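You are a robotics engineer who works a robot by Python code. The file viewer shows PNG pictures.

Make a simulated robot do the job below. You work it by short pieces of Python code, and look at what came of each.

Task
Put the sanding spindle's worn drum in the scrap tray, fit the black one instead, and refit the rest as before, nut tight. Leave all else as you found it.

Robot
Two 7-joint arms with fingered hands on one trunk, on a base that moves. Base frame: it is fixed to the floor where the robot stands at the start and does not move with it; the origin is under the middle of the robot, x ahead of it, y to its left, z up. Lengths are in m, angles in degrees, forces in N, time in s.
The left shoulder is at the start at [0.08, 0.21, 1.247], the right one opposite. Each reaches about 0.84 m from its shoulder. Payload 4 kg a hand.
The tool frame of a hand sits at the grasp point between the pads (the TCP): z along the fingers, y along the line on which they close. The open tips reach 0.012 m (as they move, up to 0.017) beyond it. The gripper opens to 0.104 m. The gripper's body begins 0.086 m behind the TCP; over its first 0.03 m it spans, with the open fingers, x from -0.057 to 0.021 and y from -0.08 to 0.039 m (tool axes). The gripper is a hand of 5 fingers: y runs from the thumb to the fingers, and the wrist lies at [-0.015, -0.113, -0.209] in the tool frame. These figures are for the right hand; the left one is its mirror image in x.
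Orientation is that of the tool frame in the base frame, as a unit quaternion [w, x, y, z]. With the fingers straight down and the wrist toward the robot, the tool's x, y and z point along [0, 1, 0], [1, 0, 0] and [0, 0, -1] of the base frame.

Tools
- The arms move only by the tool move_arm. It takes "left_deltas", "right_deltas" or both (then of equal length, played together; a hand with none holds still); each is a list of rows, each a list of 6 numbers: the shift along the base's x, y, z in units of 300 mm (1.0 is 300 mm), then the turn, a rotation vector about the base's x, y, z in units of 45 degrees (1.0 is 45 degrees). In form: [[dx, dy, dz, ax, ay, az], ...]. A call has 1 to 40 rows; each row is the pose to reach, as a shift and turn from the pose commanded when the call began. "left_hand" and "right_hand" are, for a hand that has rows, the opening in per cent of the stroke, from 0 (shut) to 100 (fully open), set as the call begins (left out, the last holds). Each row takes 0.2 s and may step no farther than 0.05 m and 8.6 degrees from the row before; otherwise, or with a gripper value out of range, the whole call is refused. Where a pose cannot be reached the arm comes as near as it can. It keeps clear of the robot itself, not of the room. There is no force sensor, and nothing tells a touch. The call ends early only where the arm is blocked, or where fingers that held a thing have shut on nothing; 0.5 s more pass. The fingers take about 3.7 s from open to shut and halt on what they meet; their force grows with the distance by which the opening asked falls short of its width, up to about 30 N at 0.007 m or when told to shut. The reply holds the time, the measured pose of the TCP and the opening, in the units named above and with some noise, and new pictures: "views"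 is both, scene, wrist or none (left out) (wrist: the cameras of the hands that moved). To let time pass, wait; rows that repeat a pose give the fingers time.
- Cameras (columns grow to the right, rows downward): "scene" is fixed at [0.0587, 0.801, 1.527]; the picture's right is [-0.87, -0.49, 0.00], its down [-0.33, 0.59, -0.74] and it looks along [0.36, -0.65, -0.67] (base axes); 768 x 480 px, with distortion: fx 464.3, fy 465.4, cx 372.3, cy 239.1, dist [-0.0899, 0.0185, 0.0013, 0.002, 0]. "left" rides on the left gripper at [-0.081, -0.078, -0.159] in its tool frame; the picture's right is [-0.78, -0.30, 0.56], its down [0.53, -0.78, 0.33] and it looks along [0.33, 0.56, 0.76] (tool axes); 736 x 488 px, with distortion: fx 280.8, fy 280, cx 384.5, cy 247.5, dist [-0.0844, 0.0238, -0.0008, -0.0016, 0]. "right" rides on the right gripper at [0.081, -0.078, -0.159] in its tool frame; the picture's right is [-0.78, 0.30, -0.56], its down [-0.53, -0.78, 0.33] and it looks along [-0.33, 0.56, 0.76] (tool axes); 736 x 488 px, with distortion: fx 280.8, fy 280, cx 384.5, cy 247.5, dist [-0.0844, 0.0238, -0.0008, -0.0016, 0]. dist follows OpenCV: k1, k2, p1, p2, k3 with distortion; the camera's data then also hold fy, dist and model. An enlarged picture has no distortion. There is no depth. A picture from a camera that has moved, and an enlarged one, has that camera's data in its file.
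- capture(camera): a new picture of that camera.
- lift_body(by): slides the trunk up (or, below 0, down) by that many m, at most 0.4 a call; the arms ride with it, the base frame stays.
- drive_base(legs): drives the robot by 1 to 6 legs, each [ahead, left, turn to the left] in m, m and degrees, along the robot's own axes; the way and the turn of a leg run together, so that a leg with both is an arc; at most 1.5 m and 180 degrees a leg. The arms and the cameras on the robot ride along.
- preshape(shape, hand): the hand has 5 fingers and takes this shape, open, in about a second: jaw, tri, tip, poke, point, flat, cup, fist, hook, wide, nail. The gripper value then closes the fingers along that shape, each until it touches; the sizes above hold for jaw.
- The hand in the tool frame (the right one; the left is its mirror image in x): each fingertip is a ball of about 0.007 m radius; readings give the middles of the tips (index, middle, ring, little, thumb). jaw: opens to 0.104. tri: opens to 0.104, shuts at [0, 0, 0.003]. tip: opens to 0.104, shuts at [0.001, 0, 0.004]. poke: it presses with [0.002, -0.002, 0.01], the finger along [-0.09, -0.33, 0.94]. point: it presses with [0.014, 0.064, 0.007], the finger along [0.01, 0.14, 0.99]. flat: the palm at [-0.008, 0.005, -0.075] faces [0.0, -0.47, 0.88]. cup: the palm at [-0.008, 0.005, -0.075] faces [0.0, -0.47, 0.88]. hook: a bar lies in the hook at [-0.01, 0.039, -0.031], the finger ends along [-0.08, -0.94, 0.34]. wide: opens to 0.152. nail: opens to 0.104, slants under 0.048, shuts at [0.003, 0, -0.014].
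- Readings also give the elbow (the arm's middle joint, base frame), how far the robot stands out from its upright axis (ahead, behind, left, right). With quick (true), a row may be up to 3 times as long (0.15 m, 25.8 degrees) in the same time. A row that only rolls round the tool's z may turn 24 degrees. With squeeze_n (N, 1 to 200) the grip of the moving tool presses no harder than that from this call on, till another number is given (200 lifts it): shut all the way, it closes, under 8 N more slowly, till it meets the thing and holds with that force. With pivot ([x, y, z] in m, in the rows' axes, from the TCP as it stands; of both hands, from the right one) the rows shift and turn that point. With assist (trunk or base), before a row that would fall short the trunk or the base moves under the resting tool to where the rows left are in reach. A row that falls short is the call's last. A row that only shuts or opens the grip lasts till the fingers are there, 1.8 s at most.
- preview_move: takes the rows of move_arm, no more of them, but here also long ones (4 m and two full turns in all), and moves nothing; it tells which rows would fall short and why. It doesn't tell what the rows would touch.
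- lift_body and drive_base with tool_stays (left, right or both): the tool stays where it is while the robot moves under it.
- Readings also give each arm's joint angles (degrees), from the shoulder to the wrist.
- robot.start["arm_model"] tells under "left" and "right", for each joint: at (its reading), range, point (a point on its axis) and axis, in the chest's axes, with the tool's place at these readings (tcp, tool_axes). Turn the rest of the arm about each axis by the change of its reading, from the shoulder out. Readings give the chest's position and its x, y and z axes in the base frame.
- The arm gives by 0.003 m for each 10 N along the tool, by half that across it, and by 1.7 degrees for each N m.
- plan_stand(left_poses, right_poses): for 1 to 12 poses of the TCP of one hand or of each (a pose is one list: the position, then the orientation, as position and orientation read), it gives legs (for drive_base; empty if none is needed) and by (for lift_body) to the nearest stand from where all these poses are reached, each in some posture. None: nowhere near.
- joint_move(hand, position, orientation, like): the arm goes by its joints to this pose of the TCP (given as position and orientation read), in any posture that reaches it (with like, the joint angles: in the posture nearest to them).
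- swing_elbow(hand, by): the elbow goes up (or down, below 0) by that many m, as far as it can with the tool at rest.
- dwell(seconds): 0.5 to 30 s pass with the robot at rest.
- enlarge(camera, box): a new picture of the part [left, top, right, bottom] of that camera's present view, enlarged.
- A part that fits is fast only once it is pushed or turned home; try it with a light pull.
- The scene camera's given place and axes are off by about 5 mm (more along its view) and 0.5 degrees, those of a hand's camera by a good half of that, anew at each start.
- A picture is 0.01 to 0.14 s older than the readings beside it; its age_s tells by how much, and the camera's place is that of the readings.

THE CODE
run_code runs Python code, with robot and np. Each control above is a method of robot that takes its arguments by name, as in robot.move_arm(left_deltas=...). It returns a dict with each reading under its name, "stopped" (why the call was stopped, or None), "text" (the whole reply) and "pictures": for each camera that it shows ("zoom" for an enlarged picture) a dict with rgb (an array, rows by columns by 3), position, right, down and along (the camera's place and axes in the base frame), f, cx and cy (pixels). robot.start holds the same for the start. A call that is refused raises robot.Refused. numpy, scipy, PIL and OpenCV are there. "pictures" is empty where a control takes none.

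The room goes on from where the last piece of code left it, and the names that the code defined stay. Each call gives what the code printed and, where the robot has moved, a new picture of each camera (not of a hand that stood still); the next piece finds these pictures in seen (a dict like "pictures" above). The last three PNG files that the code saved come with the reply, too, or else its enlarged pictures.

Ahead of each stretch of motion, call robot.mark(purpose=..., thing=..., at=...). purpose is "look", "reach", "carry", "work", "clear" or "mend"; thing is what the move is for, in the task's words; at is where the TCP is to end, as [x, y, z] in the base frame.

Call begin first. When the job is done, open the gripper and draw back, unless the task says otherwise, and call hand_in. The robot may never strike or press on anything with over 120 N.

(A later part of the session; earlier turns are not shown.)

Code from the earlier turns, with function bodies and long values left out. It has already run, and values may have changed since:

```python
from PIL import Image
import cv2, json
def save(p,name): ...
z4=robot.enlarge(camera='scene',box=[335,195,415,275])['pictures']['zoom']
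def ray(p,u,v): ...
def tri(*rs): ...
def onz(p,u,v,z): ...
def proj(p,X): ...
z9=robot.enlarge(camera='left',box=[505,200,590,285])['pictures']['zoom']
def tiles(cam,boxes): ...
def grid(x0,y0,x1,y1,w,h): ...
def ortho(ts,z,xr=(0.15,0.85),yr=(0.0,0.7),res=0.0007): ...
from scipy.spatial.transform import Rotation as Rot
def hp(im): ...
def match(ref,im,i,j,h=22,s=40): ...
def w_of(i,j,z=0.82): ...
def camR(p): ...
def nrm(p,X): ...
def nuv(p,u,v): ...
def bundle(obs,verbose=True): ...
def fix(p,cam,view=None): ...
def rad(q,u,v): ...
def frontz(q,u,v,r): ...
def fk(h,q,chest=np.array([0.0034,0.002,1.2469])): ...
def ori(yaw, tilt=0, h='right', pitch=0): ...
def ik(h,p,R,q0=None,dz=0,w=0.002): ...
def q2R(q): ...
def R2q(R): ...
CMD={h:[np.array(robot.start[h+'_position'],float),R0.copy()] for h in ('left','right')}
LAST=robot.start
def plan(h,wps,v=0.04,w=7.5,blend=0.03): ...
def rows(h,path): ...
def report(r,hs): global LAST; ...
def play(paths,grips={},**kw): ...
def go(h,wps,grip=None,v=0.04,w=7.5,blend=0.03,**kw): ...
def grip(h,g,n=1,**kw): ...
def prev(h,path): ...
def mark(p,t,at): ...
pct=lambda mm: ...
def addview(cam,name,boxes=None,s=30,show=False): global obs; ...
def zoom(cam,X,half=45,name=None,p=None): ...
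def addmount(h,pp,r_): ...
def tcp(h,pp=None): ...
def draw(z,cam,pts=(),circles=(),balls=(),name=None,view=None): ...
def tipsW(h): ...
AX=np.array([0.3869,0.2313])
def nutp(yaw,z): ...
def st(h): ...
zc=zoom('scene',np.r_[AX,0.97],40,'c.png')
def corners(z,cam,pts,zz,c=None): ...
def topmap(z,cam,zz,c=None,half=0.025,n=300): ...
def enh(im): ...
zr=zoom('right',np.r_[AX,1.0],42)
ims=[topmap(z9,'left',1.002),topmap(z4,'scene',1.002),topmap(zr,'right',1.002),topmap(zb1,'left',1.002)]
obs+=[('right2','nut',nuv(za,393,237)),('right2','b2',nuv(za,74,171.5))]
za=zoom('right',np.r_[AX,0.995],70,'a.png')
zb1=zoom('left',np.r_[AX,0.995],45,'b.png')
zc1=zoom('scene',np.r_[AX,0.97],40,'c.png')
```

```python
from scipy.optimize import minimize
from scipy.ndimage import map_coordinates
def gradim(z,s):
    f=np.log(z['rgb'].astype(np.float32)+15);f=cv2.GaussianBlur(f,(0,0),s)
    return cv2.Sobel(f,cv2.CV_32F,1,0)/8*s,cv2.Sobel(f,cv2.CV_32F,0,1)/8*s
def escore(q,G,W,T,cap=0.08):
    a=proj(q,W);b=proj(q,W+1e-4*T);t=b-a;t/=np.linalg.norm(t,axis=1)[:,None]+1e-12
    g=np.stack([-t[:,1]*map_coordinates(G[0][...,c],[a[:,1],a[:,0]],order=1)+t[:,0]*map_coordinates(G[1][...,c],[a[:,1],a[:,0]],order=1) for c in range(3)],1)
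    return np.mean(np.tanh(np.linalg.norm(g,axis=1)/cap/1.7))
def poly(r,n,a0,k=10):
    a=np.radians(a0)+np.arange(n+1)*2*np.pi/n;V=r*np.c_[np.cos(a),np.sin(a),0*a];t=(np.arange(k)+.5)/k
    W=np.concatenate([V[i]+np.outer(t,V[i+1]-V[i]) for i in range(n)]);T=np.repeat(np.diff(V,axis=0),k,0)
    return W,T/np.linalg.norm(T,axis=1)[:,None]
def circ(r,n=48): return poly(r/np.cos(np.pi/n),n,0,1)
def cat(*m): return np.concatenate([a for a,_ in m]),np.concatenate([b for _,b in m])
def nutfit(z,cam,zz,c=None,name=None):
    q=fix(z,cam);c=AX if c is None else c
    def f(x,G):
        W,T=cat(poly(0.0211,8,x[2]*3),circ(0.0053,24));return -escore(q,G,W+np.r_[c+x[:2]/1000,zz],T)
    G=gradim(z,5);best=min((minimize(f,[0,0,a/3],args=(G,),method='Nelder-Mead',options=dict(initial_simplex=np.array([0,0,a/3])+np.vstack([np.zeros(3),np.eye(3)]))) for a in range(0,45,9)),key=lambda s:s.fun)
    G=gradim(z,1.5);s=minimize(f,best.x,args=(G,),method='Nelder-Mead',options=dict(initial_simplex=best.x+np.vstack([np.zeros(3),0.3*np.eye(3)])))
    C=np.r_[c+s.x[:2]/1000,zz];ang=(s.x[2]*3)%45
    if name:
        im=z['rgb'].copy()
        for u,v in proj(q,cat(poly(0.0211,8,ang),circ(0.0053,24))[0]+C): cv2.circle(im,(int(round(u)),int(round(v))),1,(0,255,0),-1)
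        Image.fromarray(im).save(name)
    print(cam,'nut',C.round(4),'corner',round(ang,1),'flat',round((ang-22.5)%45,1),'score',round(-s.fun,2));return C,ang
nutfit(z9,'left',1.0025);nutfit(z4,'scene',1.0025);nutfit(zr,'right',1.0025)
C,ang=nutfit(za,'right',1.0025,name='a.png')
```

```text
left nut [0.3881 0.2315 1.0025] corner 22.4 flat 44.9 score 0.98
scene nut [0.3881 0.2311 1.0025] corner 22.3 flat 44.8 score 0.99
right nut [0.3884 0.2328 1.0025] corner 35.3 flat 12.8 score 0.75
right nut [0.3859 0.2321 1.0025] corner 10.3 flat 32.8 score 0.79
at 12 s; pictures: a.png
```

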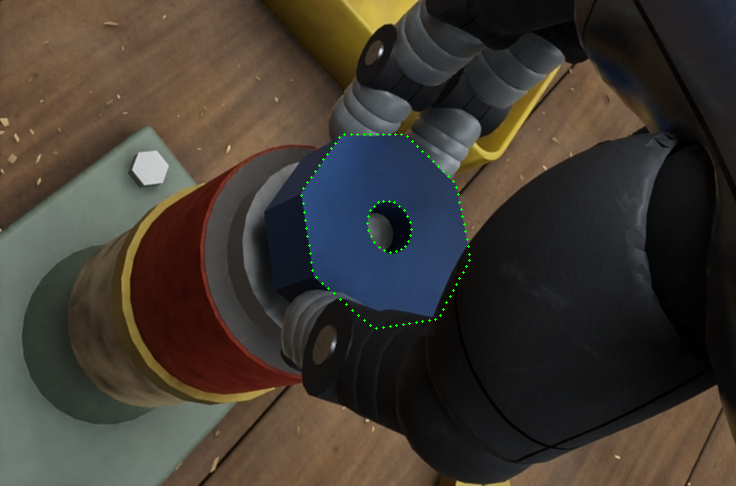

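```python
AX=np.array([0.3875,0.2316]);TOT=77.8
SB=[333,190,413,243]
def sc(name=None):
    z=robot.enlarge(camera='scene',box=SB)['pictures']['zoom']
    if name: save(z,name)
    return z
r=grip('right',pct(54))
r=go('right',[nutp(32.8,0.997)],w=16)
st('right');s1=sc('c.png');nutfit(s1,'scene',1.0025);nutfit(zoom('right',np.r_[AX,0.995],70),'right',1.0025);nutfit(zoom('left',np.r_[AX,0.995],41,'b.png'),'left',1.0025)
r=grip('right',pct(22),squeeze_n=15)
r=go('right',[nutp(150,0.999)],w=13)
st('right');C,ang=nutfit(zoom('right',np.r_[AX,0.995],70),'right',1.0025,name='a.png')
```

```text
["right joints allow a turn about the tool's z of: [170.0, -20.0]"]
t=14.0 right p=[0.3891 0.2342 0.9998] err_mm=[1.2 0.9 1.8] err_deg=[ 0.12  0.3  -0.08] w=0.055 chestz=1.2464
   q [-39.3, 65.7, -10.8, 41.6, 48.4, -102.1, -78.4] elb [0.2878, -0.049, 1.1046]
   tips [[9.9, 34.3, 4.4], [-8.1, 34.3, 3.0], [-24.8, -6.3, -55.8], [-36.7, -8.0, -64.2], [0.0, -36.2, 3.1]]
["right joints allow a turn about the tool's z of: [70.0, -130.0]"]
t=16.2 right p=[0.3884 0.2328 0.9986] err_mm=[0.9 1.2 1.6] err_deg=[ 0.05  0.1  -0.03] w=0.0545 chestz=1.2459
   q [-51.9, 44.8, -11.0, 81.3, -9.4, -92.5, 26.1] elb [0.2071, -0.0579, 1.0187]
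   tips [[7.6, 33.4, 4.3], [-8.1, 34.3, 3.0], [-24.8, -6.3, -55.8], [-37.7, -7.6, -62.0], [-0.2, -34.8, 3.0]]
right tcp by cam [0.3882 0.2333 0.9972] [0.7 1.7 0.2] [ 0.03  0.13 -0.08]
scene nut [0.3882 0.2308 1.0025] corner 10.3 flat 32.8 score 0.96
right nut [0.3877 0.233  1.0025] corner 10.4 flat 32.9 score 0.93
left nut [0.3885 0.2317 1.0025] corner 10.6 flat 33.1 score 0.8
["right joints allow a turn about the tool's z of: [70.0, -130.0]"]
t=17.5 right p=[0.3884 0.2331 0.9979] err_mm=[0.9 1.5 0.9] err_deg=[0.05 0.1  0.23] w=0.0341 chestz=1.247
   q [-51.9, 44.9, -11.0, 81.1, -9.2, -92.4, 25.9] elb [0.2071, -0.0579, 1.0187]
   tips [[7.6, 22.9, 4.6], [-8.6, 22.2, 2.5], [-24.6, -6.7, -60.9], [-36.3, -7.7, -65.8], [0.7, -25.7, 3.2]]
["right joints allow a turn about the tool's z of: [190.0, -10.0]"]
t=20.3 right p=[0.3886 0.2317 0.9993] err_mm=[1.1 0.1 0.3] err_deg=[ 0.06 -0.1   0.  ] w=0.0335 chestz=1.2469
   q [-40.6, 72.8, -13.8, 27.8, 50.9, -105.5, -94.4] elb [0.2953, -0.0272, 1.139]
   tips [[9.4, 23.7, 4.5], [-7.3, 23.9, 3.5], [-24.9, -5.3, -65.1], [-36.8, -5.8, -69.5], [0.6, -25.3, 2.5]]
right tcp by cam [0.388  0.2317 0.9998] [0.5 0.1 0.8] [-0.   -0.   -0.04]
right nut [0.3864 0.2331 1.0025] corner 34.6 flat 12.1 score 0.91
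at 20 s; pictures: scene, right, c.png, b.png, a.png
```

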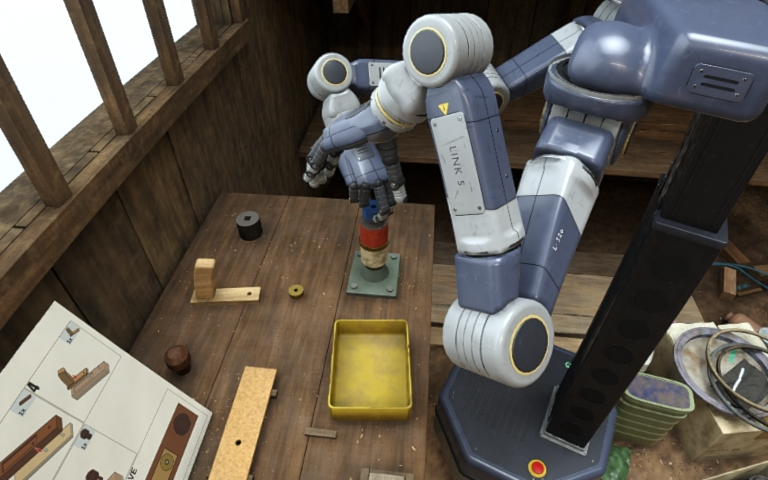

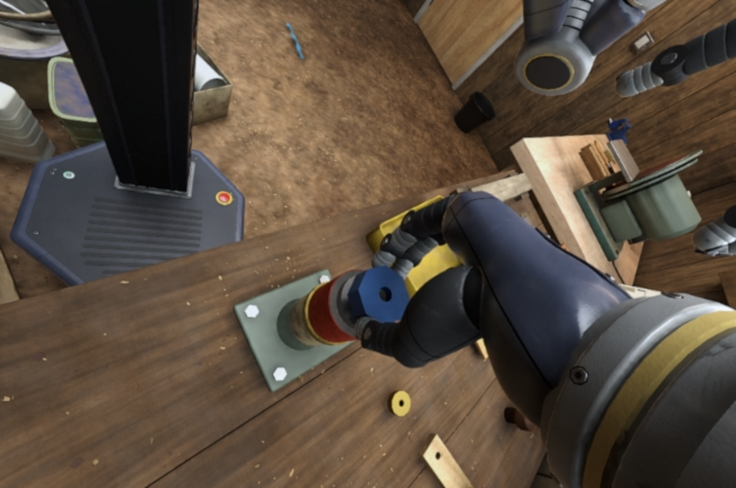

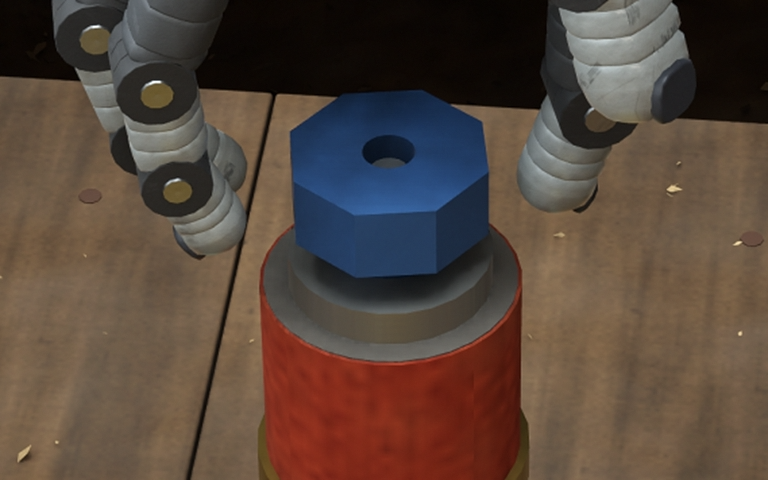

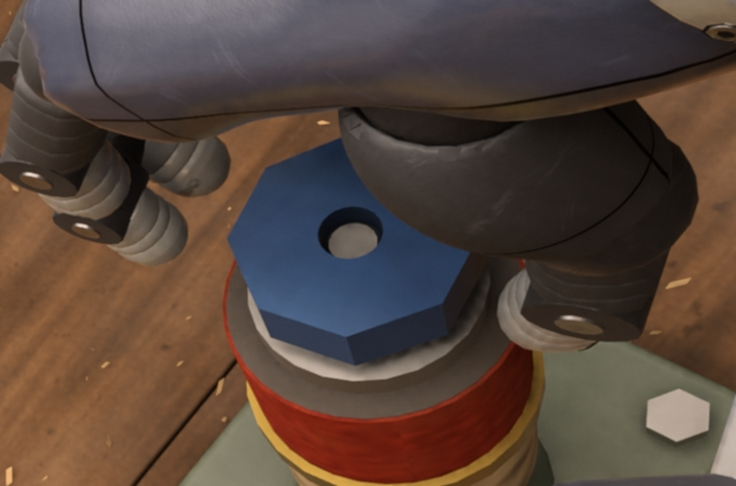

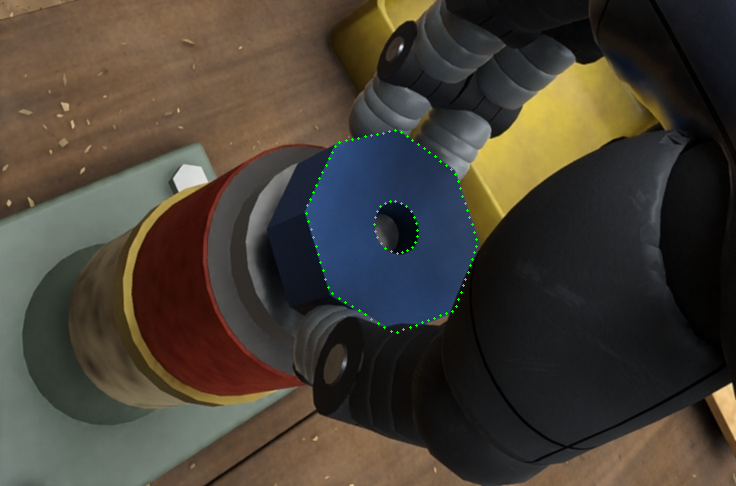

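```python
TOT=192.1
def nutz(z,z0=1.003,c=(0.3881,0.2311)):
    q=fix(z,'scene');lat=np.array([0.867,0.498,0])
    def f(x,G):
        W,T=cat(poly(0.0211,8,x[2]*3),circ(0.0053,24));return -escore(q,G,W+np.r_[c,z0+x[0]/1000]+lat*x[1]/1000,T)
    nm=lambda x0,G,d:minimize(f,x0,args=(G,),method='Nelder-Mead',options=dict(initial_simplex=np.array(x0)+np.vstack([np.zeros(3),d*np.eye(3)])))
    G=gradim(z,5);b=min((nm([0,0,a/3],G,1) for a in range(0,45,9)),key=lambda s:s.fun);s=nm(b.x,gradim(z,1.5),.3)
    print('nut z',round(z0+s.x[0]/1000,5),'lat',s.x[1].round(2),'flat',round((s.x[2]*3-22.5)%45,1),'score',round(-s.fun,2));return z0+s.x[0]/1000,(s.x[2]*3-22.5)%45
nutz(z4);nutz(s1);nutz(sc())
prev('right',plan('right',[nutp(12,0.998)],w=18))
r=grip('right',pct(52))
r=go('right',[nutp(12,0.9975)],w=18)
s2=sc('c.png');nutz(s2);st('right')
save(robot.enlarge(camera='scene',box=[300,70,480,240])['pictures']['zoom'],'b.png')
r=grip('right',pct(24))
r=go('right',[nutp(152,1.0005)],w=15)
st('right');C,ang=nutfit(zoom('right',np.r_[AX,0.995],70),'right',1.004,name='a.png');nutz(sc(),1.004)
```

```text
nut z 1.00247 lat -0.0 flat 44.8 score 0.99
nut z 1.00274 lat -0.0 flat 32.8 score 0.96
nut z 1.00327 lat -0.15 flat 8.1 score 0.54
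every row is in reach
right fingertips at the last pose, as now bent (base frame): [[0.41, 0.247, 0.995], [0.414, 0.231, 0.996], [0.389, 0.208, 1.065], [0.39, 0.196, 1.07], [0.364, 0.229, 0.997]]
["right joints allow a turn about the tool's z of: [190.0, -10.0]"]
t=21.8 right p=[0.3888 0.2323 1.0015] err_mm=[1.3 0.7 2.5] err_deg=[0. 0. 0.] w=0.0519 chestz=1.2456
   q [-40.7, 73.4, -13.8, 27.1, 50.9, -105.5, -94.5] elb [0.2978, -0.0283, 1.1423]
   tips [[8.7, 32.7, 4.1], [-9.0, 32.5, 4.2], [-24.7, -6.5, -56.5], [-36.6, -8.4, -62.6], [0.1, -34.9, 2.9]]
["right joints allow a turn about the tool's z of: [50.0, -150.0]"]
t=24.2 right p=[0.3887 0.2323 0.9987] err_mm=[1.2 0.7 1.2] err_deg=[ 0.14  0.18 -0.23] w=0.0521 chestz=1.2465
   q [-56.3, 48.1, -12.1, 75.6, -20.5, -99.3, 46.8] elb [0.2019, -0.0404, 1.0304]
   tips [[8.7, 32.7, 4.1], [-9.0, 32.5, 4.2], [-25.2, -7.1, -56.1], [-37.1, -9.1, -61.8], [0.1, -34.9, 2.9]]
nut z 1.0032 lat -0.03 flat 14.2 score 0.95
right tcp by cam [0.3881 0.2317 0.9986] [0.6 0.1 1.1] [ 0.04  0.15 -0.22]
["right joints allow a turn about the tool's z of: [50.0, -150.0]"]
t=25.5 right p=[0.3886 0.2325 0.9985] err_mm=[1.1 0.9 1. ] err_deg=[-0.09  0.07  0.18] w=0.0351 chestz=1.2465
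   q [-56.3, 48.1, -12.1, 75.6, -20.4, -99.3, 46.6] elb [0.2019, -0.0404, 1.0304]
   tips [[7.9, 24.5, 4.0], [-9.2, 24.0, 4.6], [-24.7, -7.2, -61.7], [-35.4, -7.2, -67.0], [-0.5, -24.7, 3.5]]
["right joints allow a turn about the tool's z of: [190.0, -10.0]"]
t=28.3 right p=[0.3881 0.2319 0.9999] err_mm=[ 0.6  0.3 -0.6] err_deg=[0.14 0.22 0.16] w=0.0329 chestz=1.2469
   q [-40.7, 74.1, -14.9, 25.3, 51.9, -105.7, -96.8] elb [0.2987, -0.0297, 1.1477]
   tips [[8.7, 24.2, 2.9], [-8.3, 23.8, 4.6], [-25.1, -3.8, -66.3], [-36.1, -5.7, -71.2], [1.0, -24.7, 2.5]]
right tcp by cam [0.3872 0.232  0.9992] [-0.3  0.4 -1.3] [ 0.17  0.19 -0.05]
right nut [0.3861 0.2316 1.004 ] corner 37.7 flat 15.2 score 0.92
nut z 1.00385 lat 0.19 flat 13.0 score 0.57
at 28 s; pictures: scene, c.png, b.png, a.png
```

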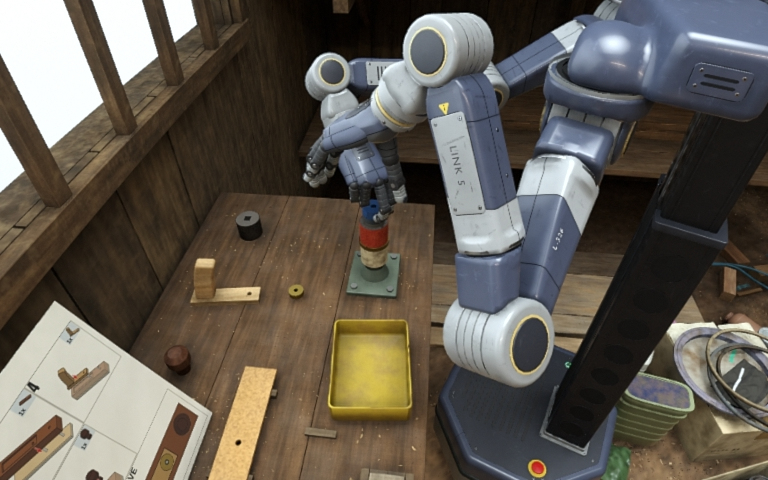

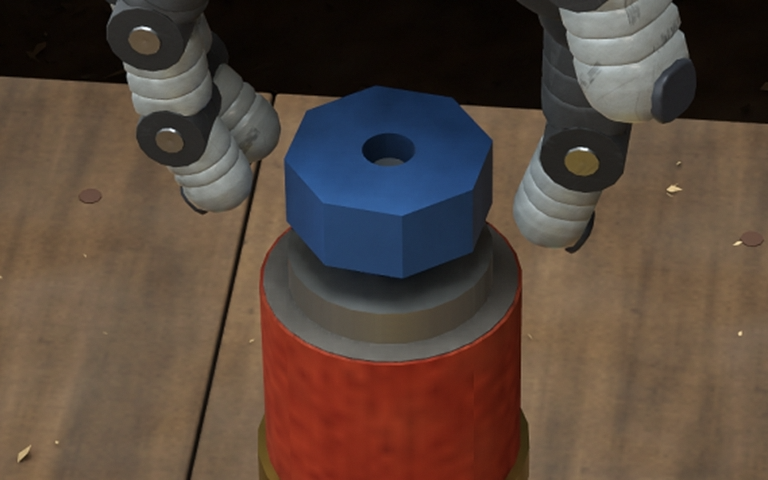

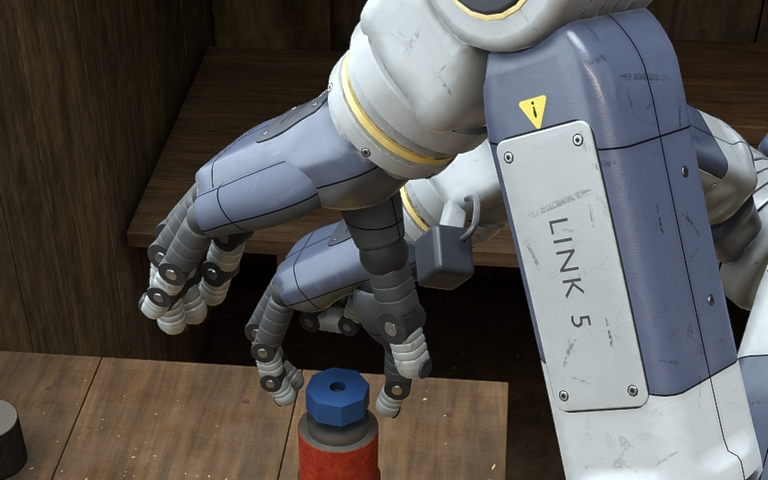

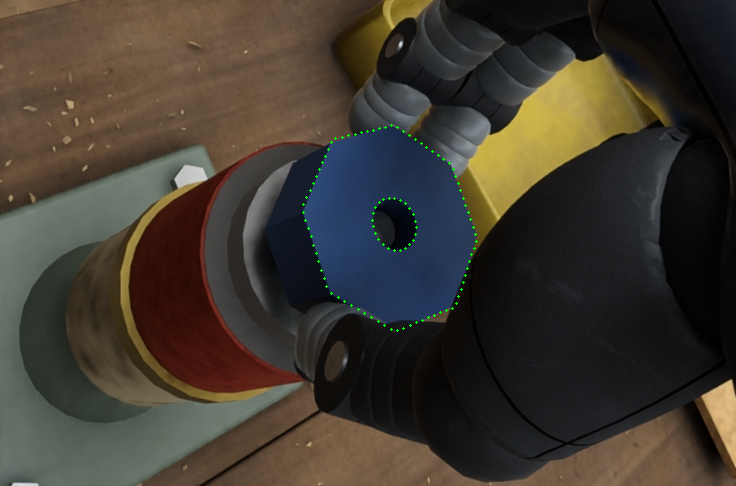

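```python
TOT=330.2;flat=15.2
def unstroke():
    global TOT,flat
    zg=0.9965+TOT/360*0.0015
    grip('right',pct(52));go('right',[nutp(flat,zg)],w=18)
    z,f=nutz(sc('c.png'),1.0025+TOT/360*0.0015)
    grip('right',pct(24));r=go('right',[nutp(152,zg+0.0035)],w=15)
    st('right');C,ang=nutfit(zoom('right',np.r_[AX,0.995],70),'right',z+0.001,name='a.png')
    nf=(ang-22.5)%45;TOT+=135+nf-flat;flat=nf
    z2_,_=nutz(sc('b.png'),z+0.0015);ex=z2_-(1.00247+TOT/360*0.0015)
    print('== TOT',TOT,'excess mm',ex*1000);return ex>0.0008 or r['stopped']
for k in range(3):
    if unstroke(): break
```

```text
["right joints allow a turn about the tool's z of: [190.0, -10.0]"]
t=29.8 right p=[0.3889 0.2331 1.0017] err_mm=[1.4 1.5 1.2] err_deg=[-0.06  0.1   0.1 ] w=0.0514 chestz=1.247
   q [-40.8, 74.4, -14.9, 25.1, 51.8, -105.8, -96.6] elb [0.2975, -0.0293, 1.1494]
   tips [[8.6, 32.1, 5.1], [-9.1, 33.7, 4.2], [-24.8, -6.0, -56.6], [-37.7, -8.9, -62.9], [-0.7, -34.2, 3.5]]
["right joints allow a turn about the tool's z of: [50.0, -150.0]"]
t=32.2 right p=[0.3889 0.2332 0.9992] err_mm=[1.4 1.6 1.3] err_deg=[ 0.32  0.04 -0.25] w=0.0517 chestz=1.2482
   q [-55.0, 47.6, -13.1, 76.6, -18.4, -98.2, 44.4] elb [0.2038, -0.0445, 1.031]
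   tips [[8.6, 32.1, 5.1], [-9.1, 33.7, 4.2], [-24.8, -7.5, -54.4], [-36.0, -8.2, -62.8], [-0.7, -34.2, 3.5]]
nut z 1.00384 lat -0.01 flat 17.1 score 0.94
["right joints allow a turn about the tool's z of: [50.0, -150.0]"]
t=33.5 right p=[0.3889 0.2337 0.9989] err_mm=[1.4 2.1 1. ] err_deg=[-0.02  0.16  0.07] w=0.0323 chestz=1.2482
   q [-55.0, 47.6, -13.1, 76.6, -18.3, -98.1, 44.2] elb [0.2038, -0.0445, 1.031]
   tips [[10.1, 21.8, 3.9], [-9.6, 24.2, 3.9], [-24.8, -6.4, -60.0], [-36.2, -7.7, -67.3], [0.5, -24.6, 2.4]]
["right joints allow a turn about the tool's z of: [190.0, -10.0]"]
t=36.5 right p=[0.3875 0.2307 1.0012] err_mm=[ 0.  -0.9 -0.2] err_deg=[0.04 0.16 0.1 ] w=0.0305 chestz=1.2459
   q [-40.6, 74.1, -15.6, 25.5, 52.5, -105.7, -96.6] elb [0.3002, -0.0307, 1.1458]
   tips [[10.1, 21.8, 3.9], [-8.4, 22.9, 4.3], [-25.4, -3.8, -64.4], [-37.3, -5.9, -70.2], [2.1, -25.8, 2.8]]
right tcp by cam [0.388  0.2303 1.0002] [ 0.5 -1.3 -1.2] [0.08 0.21 0.11]
right nut [0.3875 0.231  1.0048] corner 35.6 flat 13.1 score 0.83
nut z 1.00445 lat -0.17 flat 10.5 score 0.56
== TOT 463.06109552769976 excess mm 0.05527839110786026
["right joints allow a turn about the tool's z of: [190.0, -10.0]"]
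t=37.9 right p=[0.3889 0.2337 1.0027] err_mm=[1.4 2.1 1.3] err_deg=[ 0.06 -0.1  -0.15] w=0.0521 chestz=1.2478
   q [-40.7, 74.4, -15.6, 25.4, 52.4, -105.6, -96.4] elb [0.2974, -0.0293, 1.1463]
   tips [[8.7, 33.1, 4.5], [-9.0, 34.3, 4.2], [-25.7, -6.9, -55.9], [-36.5, -7.5, -63.6], [0.2, -34.2, 2.9]]
["right joints allow a turn about the tool's z of: [50.0, -150.0]"]
t=40.3 right p=[0.3887 0.2337 0.9999] err_mm=[1.2 2.1 1.5] err_deg=[ 0.07  0.09 -0.4 ] w=0.0519 chestz=1.246
   q [-54.9, 48.4, -14.1, 75.7, -18.8, -99.2, 46.8] elb [0.2056, -0.0393, 1.0305]
   tips [[8.7, 33.1, 4.5], [-9.0, 34.3, 4.2], [-25.7, -6.9, -55.9], [-37.5, -9.0, -61.8], [0.2, -34.2, 2.9]]
nut z 1.00436 lat -0.02 flat 12.5 score 0.95
["right joints allow a turn about the tool's z of: [50.0, -150.0]"]
t=41.6 right p=[0.3885 0.2339 0.9995] err_mm=[1.  2.3 1.1] err_deg=[ 0.    0.   -0.15] w=0.0333 chestz=1.246
   q [-54.8, 48.3, -14.1, 75.7, -18.7, -99.1, 46.5] elb [0.2056, -0.0393, 1.0305]
   tips [[9.3, 23.6, 4.1], [-8.5, 22.6, 4.3], [-25.1, -7.4, -61.7], [-36.2, -6.7, -66.7], [0.9, -25.7, 3.9]]
["right joints allow a turn about the tool's z of: [190.0, -10.0]"]
t=44.4 right p=[0.3877 0.2307 1.    ] err_mm=[ 0.2 -0.9 -1.9] err_deg=[-0.28  0.24 -0.15] w=0.0317 chestz=1.2452
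   q [-40.5, 74.3, -16.3, 25.4, 53.2, -105.8, -96.2] elb [0.3024, -0.0305, 1.1471]
   tips [[9.3, 23.6, 4.1], [-8.5, 22.6, 4.3], [-25.2, -3.4, -65.9], [-37.7, -4.8, -71.3], [0.6, -25.5, 3.2]]
right tcp by cam [0.3871 0.2299 1.001 ] [-0.4 -1.7 -0.9] [-0.24  0.26 -0.04]
right nut [0.3862 0.231  1.0054] corner 32.2 flat 9.7 score 0.84
nut z 1.0048 lat -0.3 flat 7.2 score 0.57
== TOT 594.7308717880812 excess mm -0.14540241602256643
["right joints allow a turn about the tool's z of: [190.0, -10.0]"]
t=45.9 right p=[0.3891 0.2337 1.0046] err_mm=[1.6 2.1 2.7] err_deg=[0.04 0.16 0.01] w=0.0509 chestz=1.2465
   q [-40.6, 74.7, -16.3, 25.3, 53.2, -105.7, -96.1] elb [0.3, -0.0308, 1.1496]
   tips [[8.8, 32.3, 4.3], [-8.6, 32.6, 5.0], [-24.5, -4.9, -57.3], [-36.7, -9.5, -62.4], [0.7, -33.3, 3.0]]
["right joints allow a turn about the tool's z of: [50.0, -150.0]"]
t=48.3 right p=[0.3884 0.2327 1.0012] err_mm=[0.9 1.1 2.2] err_deg=[-0.15 -0.18 -0.08] w=0.0509 chestz=1.2468
   q [-55.2, 49.1, -15.0, 74.4, -20.0, -100.7, 50.1] elb [0.2061, -0.038, 1.0348]
   tips [[8.8, 32.3, 4.3], [-8.6, 32.6, 5.0], [-25.2, -7.2, -55.9], [-37.2, -7.7, -62.3], [0.7, -33.3, 3.0]]
nut z 1.00491 lat -0.04 flat 11.3 score 0.95
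["right joints allow a turn about the tool's z of: [50.0, -150.0]"]
t=49.8 right p=[0.3896 0.2323 0.9999] err_mm=[2.1 0.7 0.9] err_deg=[-0.38 -0.28  0.09] w=0.0312 chestz=1.2465
   q [-55.2, 49.1, -15.0, 74.5, -19.9, -100.6, 49.8] elb [0.2067, -0.0379, 1.0379]
   tips [[8.7, 23.2, 3.5], [-8.8, 23.1, 3.8], [-25.2, -6.8, -62.4], [-36.2, -7.4, -68.1], [0.0, -24.7, 2.5]]
["right joints allow a turn about the tool's z of: [190.0, -10.0]"]
t=52.5 right p=[0.387  0.2326 1.0003] err_mm=[-0.5  1.  -2.2] err_deg=[ 0.12  0.47 -0.25] w=0.0316 chestz=1.2462
   q [-40.3, 74.3, -16.9, 25.3, 54.0, -105.4, -96.2] elb [0.3001, -0.0312, 1.1466]
   tips [[8.7, 23.2, 3.5], [-8.8, 23.4, 3.6], [-24.7, -4.7, -65.6], [-37.0, -6.2, -71.4], [3.4, -24.9, 2.6]]
right tcp by cam [0.3873 0.2322 1.0015] [-0.2  0.6 -1. ] [ 0.12  0.33 -0.26]
right nut [0.3864 0.2314 1.0059] corner 33.5 flat 11.0 score 0.91
nut z 1.00548 lat 0.11 flat 12.6 score 0.56
== TOT 730.9612436940001 excess mm -0.034475465129135685
at 53 s; pictures: scene, c.png, a.png, b.png
```

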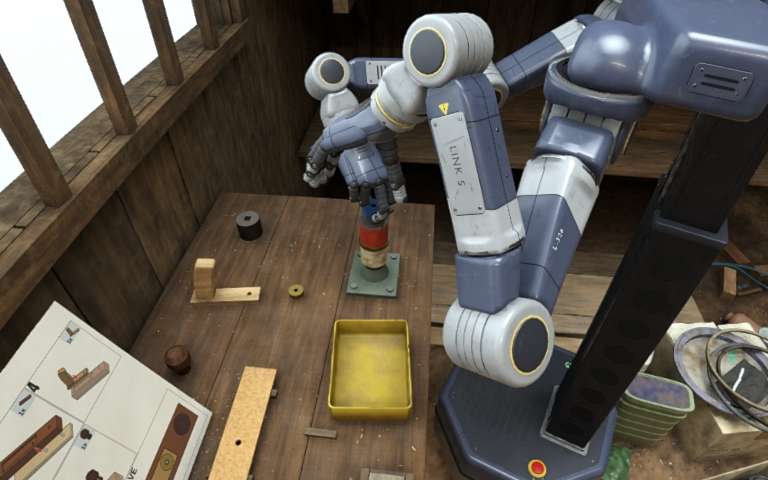

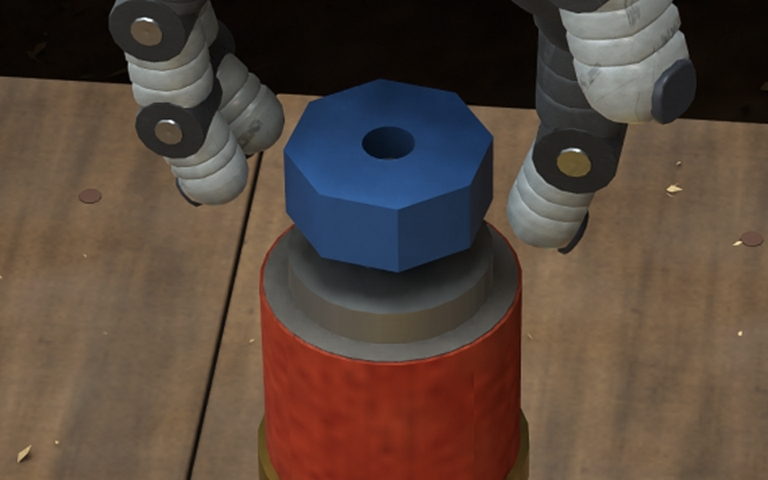

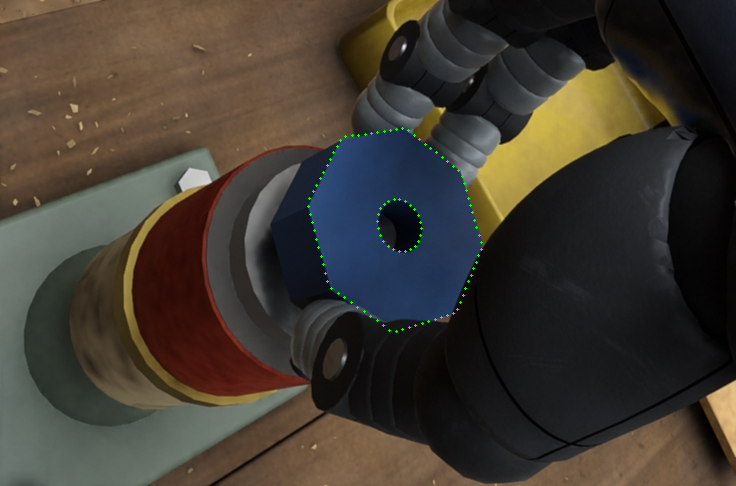

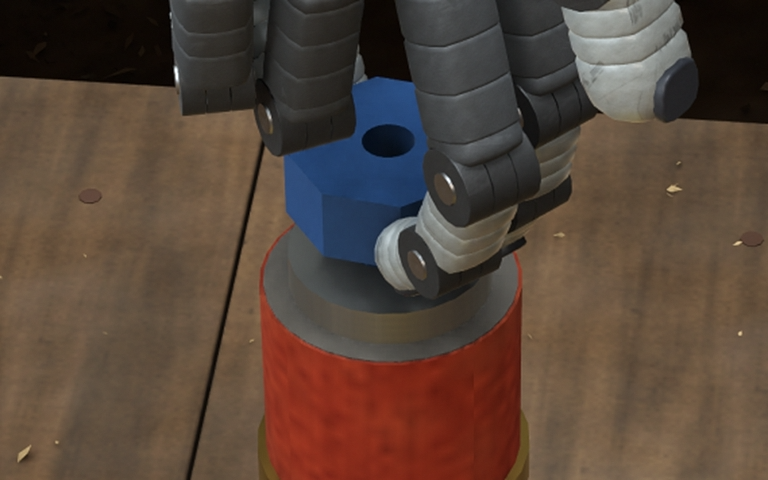

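```python
CMD['right'][0]=CMD['right'][0]+np.array([0.0012,0.0015,0.0013]);AX=np.array([0.3881,0.2321])
QUIET=False
_rep=report
def report(r,hs):
    global LAST
    if QUIET and not r['stopped']:
        LAST=r
        for h in hs: print(f"  t={r['time']} {h} err={((np.array(r[h+'_position'])-CMD[h][0])*1000).round(1)} rz={np.degrees(Rot.from_matrix(q2R(r[h+'_orientation'])@CMD[h][1].T).as_rotvec()).round(2)} w={r[h+'_grip_width']} thumb={r[h+'_fingertips'][4]}")
    else: _rep(r,hs)
def unstroke():
    global TOT,flat
    zg=0.997+TOT/360*0.0015
    grip('right',pct(52));go('right',[nutp(max(flat,10),zg)],w=18)
    z,f=nutz(sc('c.png'),1.0025+TOT/360*0.0015)
    grip('right',pct(24));r=go('right',[nutp(152,zg+0.003)],w=15)
    st('right');C,ang=nutfit(zoom('right',np.r_[AX,0.995],70),'right',z+0.001,name='a.png')
    nf=(ang-22.5+10)%45-10;TOT+=135+nf-flat;flat=nf
    z2_,_=nutz(sc('b.png'),z+0.0015);ex=z2_-(1.00247+TOT/360*0.0015)
    print('== TOT',TOT,'excess mm',ex*1000);return abs(ex)>0.0005 or r['stopped']
QUIET=True
for k in range(4):
    if unstroke(): break
```

```text
t=54.0 right err=[1.1 1.  1.1] rz=[-0.1  -0.06 -0.15] w=0.0527 thumb=[0.0, -0.0333, 0.003]
  t=56.7 right err=[0.7 0.1 0.8] rz=[-0.32 -0.03 -0.09] w=0.0527 thumb=[0.0, -0.0333, 0.003]
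nut z 1.00547 lat -0.03 flat 13.0 score 0.96
  t=58.0 right err=[-0.1  0.6 -0.2] rz=[-0.32 -0.03 -0.09] w=0.0337 thumb=[0.0, -0.0251, 0.0028]
  t=60.9 right err=[-0.9 -0.2 -1.4] rz=[0.08 0.31 0.1 ] w=0.0315 thumb=[0.0, -0.0251, 0.0028]
right tcp by cam [0.388  0.2321 1.0011] [-0.1 -0.  -1.9] [0.08 0.28 0.1 ]
right nut [0.3871 0.2319 1.0065] corner 41.6 flat 19.1 score 0.92
nut z 1.0059 lat 0.13 flat 8.4 score 0.53
== TOT 874.1022662514149 excess mm -0.21206329938738833
  t=62.4 right err=[0.4 0.1 0.8] rz=[0.08 0.31 0.01] w=0.0513 thumb=[0.0001, -0.0342, 0.0026]
  t=64.9 right err=[-0.4  0.5 -0.2] rz=[-0.03  0.16 -0.14] w=0.0513 thumb=[0.0001, -0.0342, 0.0026]
nut z 1.00606 lat -0.02 flat 20.5 score 0.96
  t=66.2 right err=[ 2.1 -1.4 -0. ] rz=[-0.19  0.13 -0.14] w=0.0325 thumb=[0.0002, -0.024, 0.0034]
  t=68.9 right err=[ 0.   0.3 -1.8] rz=[-0.28  0.24  0.16] w=0.0317 thumb=[0.0002, -0.024, 0.0034]
right tcp by cam [0.3886 0.2324 1.002 ] [ 0.5  0.3 -1.6] [-0.25  0.2   0.12]
right nut [0.3871 0.2318 1.0071] corner 41.4 flat 18.9 score 0.95
nut z 1.00656 lat 0.22 flat 11.3 score 0.49
== TOT 1008.9463419960217 excess mm -0.1145089435592439
  t=70.4 right err=[0.3 1.3 0.3] rz=[-0.31  0.08  0.1 ] w=0.0515 thumb=[-0.0001, -0.0337, 0.003]
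  t=72.8 right err=[ 0.8 -0.9 -0.2] rz=[-0.03  0.16 -0.3 ] w=0.0515 thumb=[-0.0001, -0.0337, 0.003]
nut z 1.00662 lat -0.03 flat 19.7 score 0.96
  t=74.1 right err=[ 1.1 -0.7 -0.4] rz=[-0.03  0.16 -0.14] w=0.032 thumb=[-0.0004, -0.0245, 0.0031]
  t=76.8 right err=[-0.1  0.4 -2.3] rz=[0.04 0.16 0.01] w=0.032 thumb=[-0.0004, -0.0245, 0.0031]
right tcp by cam [0.3883 0.232  1.0011] [ 0.2 -0.1 -3.1] [-0.03  0.05 -0.11]
right nut [0.388  0.2309 1.0076] corner 37.0 flat 14.5 score 0.9
nut z 1.0073 lat -0.03 flat 14.1 score 0.57
== TOT 1139.461651092969 excess mm 0.0840903432812734
  t=78.3 right err=[ 0.7 -0.5  0.1] rz=[ 0.    0.   -0.15] w=0.0518 thumb=[-0.0002, -0.0335, 0.0031]
  t=80.8 right err=[-0.3 -0.8  1. ] rz=[ 0.16  0.02 -0.24] w=0.0519 thumb=[-0.0002, -0.0335, 0.0031]
nut z 1.00714 lat -0.04 flat 17.1 score 0.95
  t=81.9 right err=[-0.8 -0.8  0.8] rz=[ 0.16  0.02 -0.17] w=0.0356 thumb=[-0.0002, -0.0237, 0.0019]
  t=84.8 right err=[-0.8 -1.6 -0.5] rz=[ 0.16 -0.04 -0.15] w=0.0334 thumb=[0.0002, -0.025, 0.0034]
right tcp by cam [0.3872 0.2305 1.0021] [-0.9 -1.6 -2.6] [ 0.1  -0.11 -0.09]
right nut [0.3871 0.2296 1.0081] corner 42.0 flat 19.5 score 0.89
nut z 1.00774 lat -0.27 flat 10.2 score 0.55
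== TOT 1279.5477641157188 excess mm -0.057981971019360756
at 85 s; pictures: scene, c.png, a.png, b.png
```

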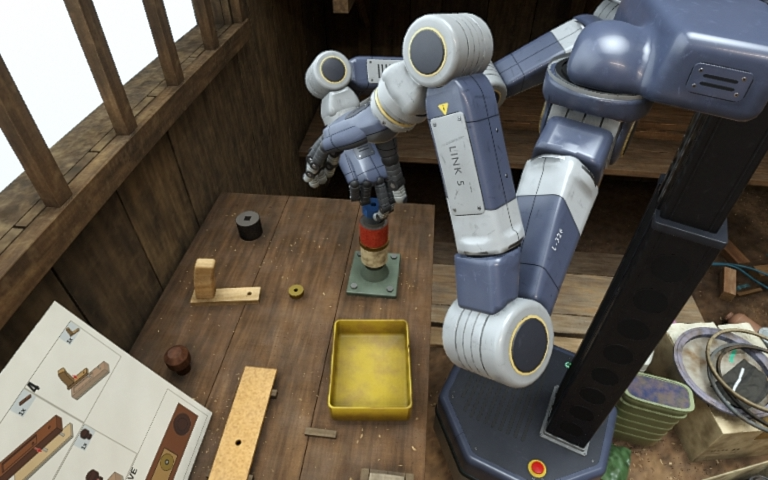

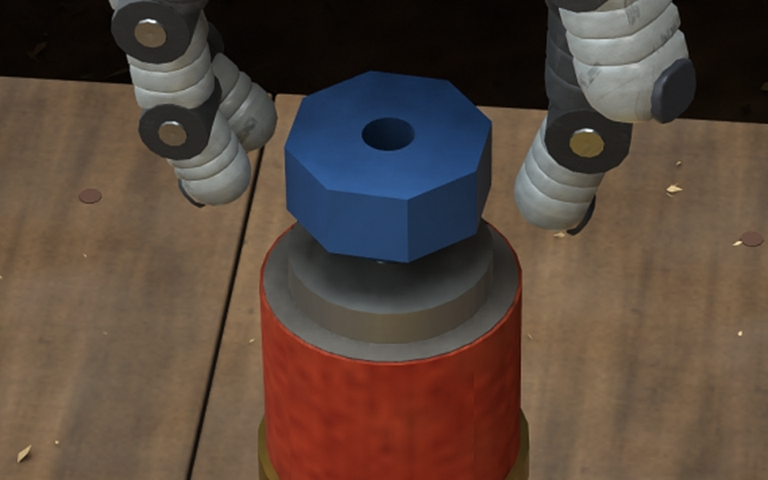

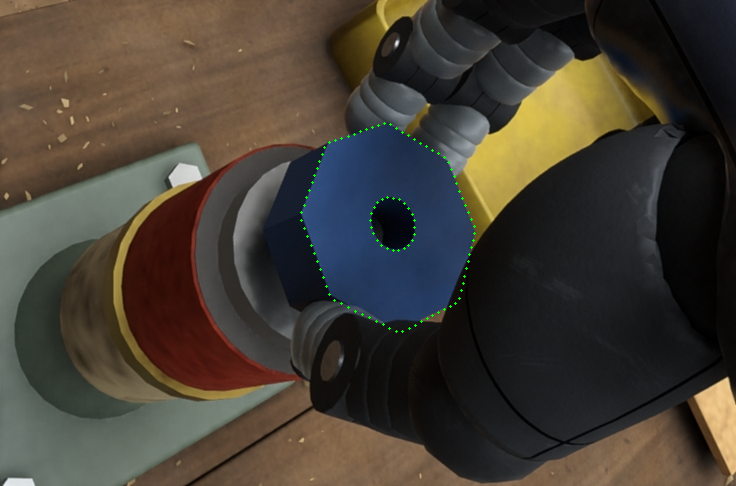

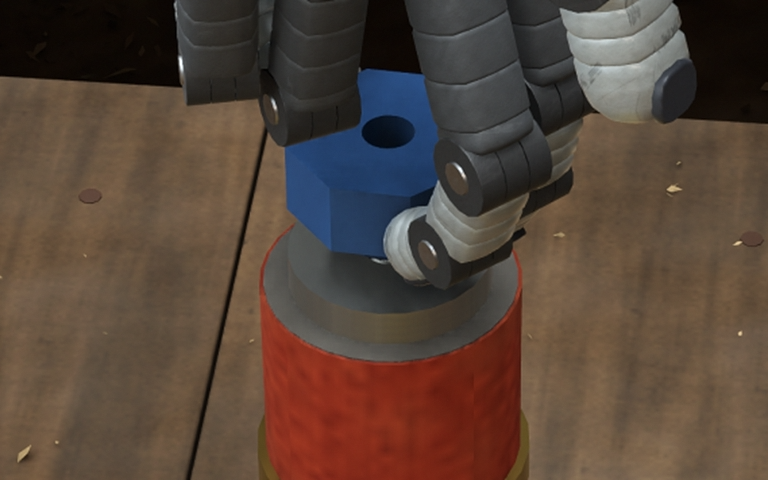

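```python
for k in range(4):
    if unstroke(): break
```

```text
t=86.3 right err=[ 0.1 -1.4  1.3] rz=[ 0.06 -0.1  -0.15] w=0.0515 thumb=[0.0, -0.0339, 0.0035]
  t=88.7 right err=[-1.1 -0.2  1.2] rz=[ 0.09 -0.07 -0.01] w=0.0515 thumb=[0.0, -0.0339, 0.0035]
nut z 1.00774 lat -0.02 flat 18.7 score 0.96
  t=90.0 right err=[-0.8  0.2  1.1] rz=[ 0.19 -0.13  0.15] w=0.0338 thumb=[-0.0002, -0.0235, 0.0033]
  t=92.6 right err=[ 1.1 -1.  -2.5] rz=[ 0.45  0.14 -0.15] w=0.0314 thumb=[0.0011, -0.0244, 0.0026]
right tcp by cam [0.3885 0.2319 1.0031] [ 0.4 -0.2 -2.2] [ 0.35  0.1  -0.22]
right nut [0.3871 0.2323 1.0087] corner 34.6 flat 12.1 score 0.85
nut z 1.00834 lat -0.08 flat 7.5 score 0.59
== TOT 1407.1321419913966 excess mm 0.006987762628973826
  t=94.1 right err=[-0.2  0.   0.1] rz=[ 0.06 -0.1  -0.25] w=0.0528 thumb=[0.0, -0.0352, 0.0023]
  t=96.6 right err=[-1.  -1.3  1.5] rz=[ 0.16  0.02 -0.36] w=0.0528 thumb=[0.0, -0.0352, 0.0023]
nut z 1.0083 lat -0.03 flat 12.0 score 0.95
  t=97.9 right err=[-1.1  1.7  0.9] rz=[ 0.16  0.02 -0.04] w=0.0333 thumb=[-0.0007, -0.0232, 0.0024]
  t=100.7 right err=[-1.2 -2.1 -0.8] rz=[0.26 0.02 0.01] w=0.0318 thumb=[-0.0007, -0.0232, 0.0024]
right tcp by cam [0.388  0.2306 1.0061] [-0.1 -1.5  0.3] [ 0.19  0.14 -0.09]
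right nut [0.3873 0.2347 1.0093] corner 36.2 flat 13.7 score 0.8
nut z 1.01127 lat 3.48 flat 10.8 score 0.37
== TOT 1543.6545858301633 excess mm 2.3707161987343017
at 101 s; pictures: scene, c.png, a.png, b.png
```

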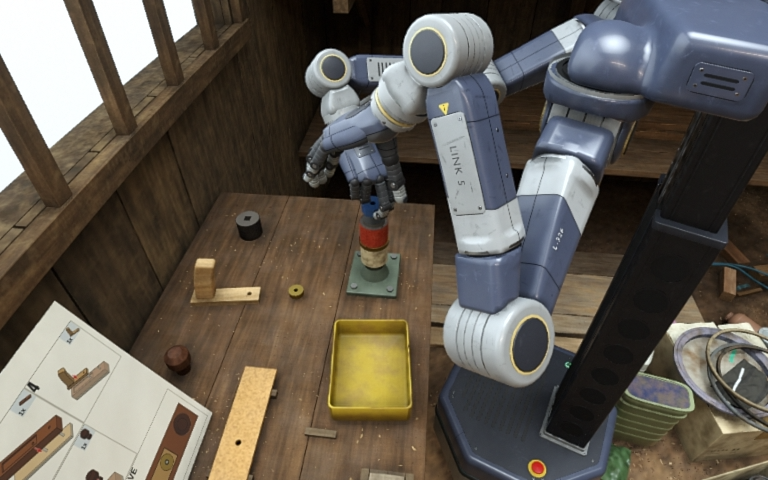

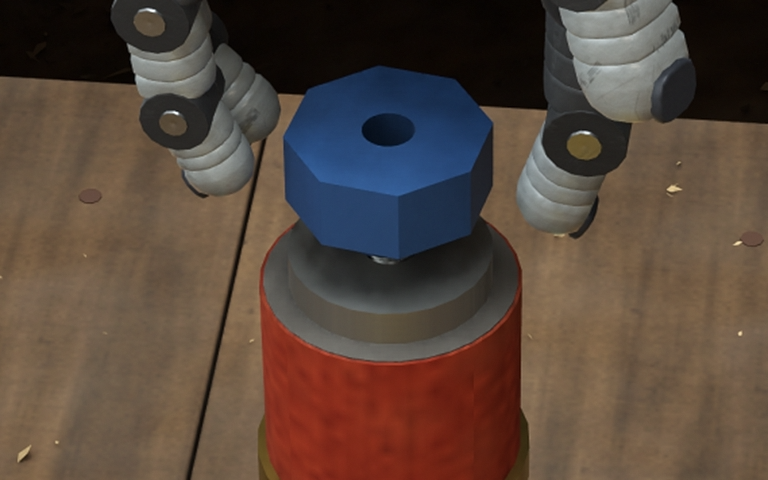

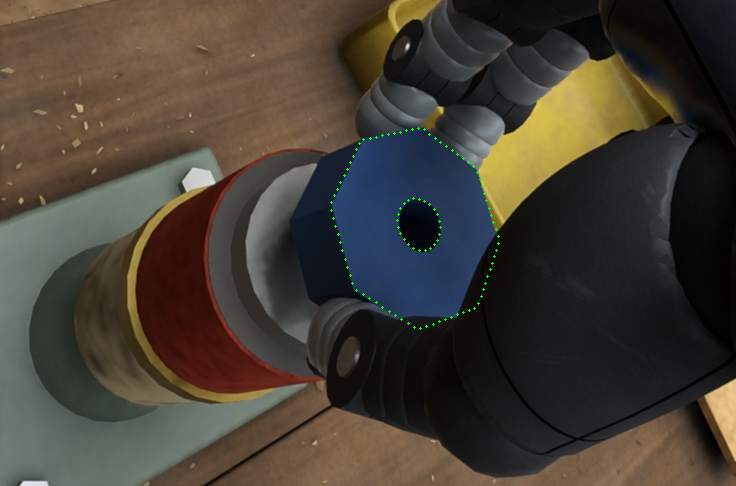

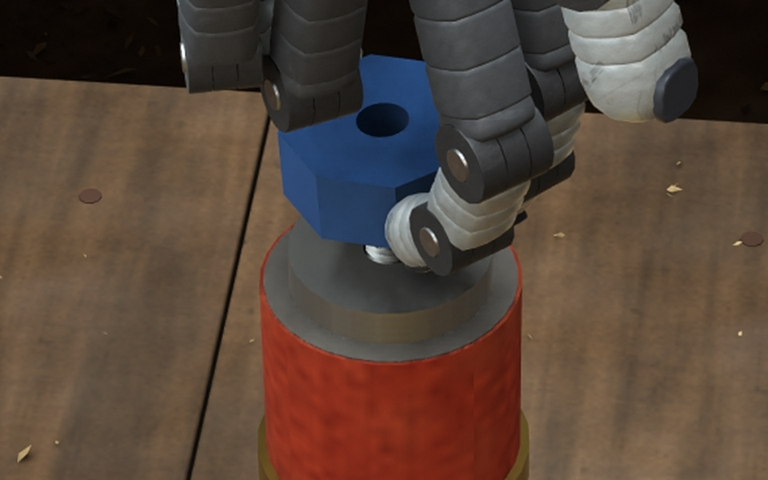

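```python
QUIET=False
TZ=0.8208
NUTP=np.array([0.44,0.075])
mark('carry','nut',np.r_[NUTP,0.833])
c0=CMD['right'][0]
r=go('right',[(c0+[0,0,0.028],None)],v=0.008)
st('right');sc('c.png');za=zoom('right',np.r_[AX,1.01],70,'a.png');zb=zoom('left',np.r_[AX,1.0],60,'b.png')
```

```text
["right joints allow a turn about the tool's z of: [190.0, -10.0]"]
t=102.6 right p=[0.3877 0.2325 1.0351] err_mm=[-0.4  0.4  1.2] err_deg=[-0.16  0.04 -0.25] w=0.0319 chestz=1.247
   q [-39.3, 77.4, -21.0, 26.7, 58.9, -107.6, -92.9] elb [0.3082, -0.0341, 1.1643]
   tips [[8.5, 22.1, 3.8], [-9.2, 24.2, 3.9], [-25.3, -4.0, -65.8], [-36.9, -5.8, -70.2], [-0.7, -23.2, 2.4]]
right tcp by cam [0.3889 0.2321 1.0343] [ 0.8 -0.   0.5] [-0.15  0.04 -0.23]
at 103 s; pictures: scene, right, c.png, a.png, b.png
```

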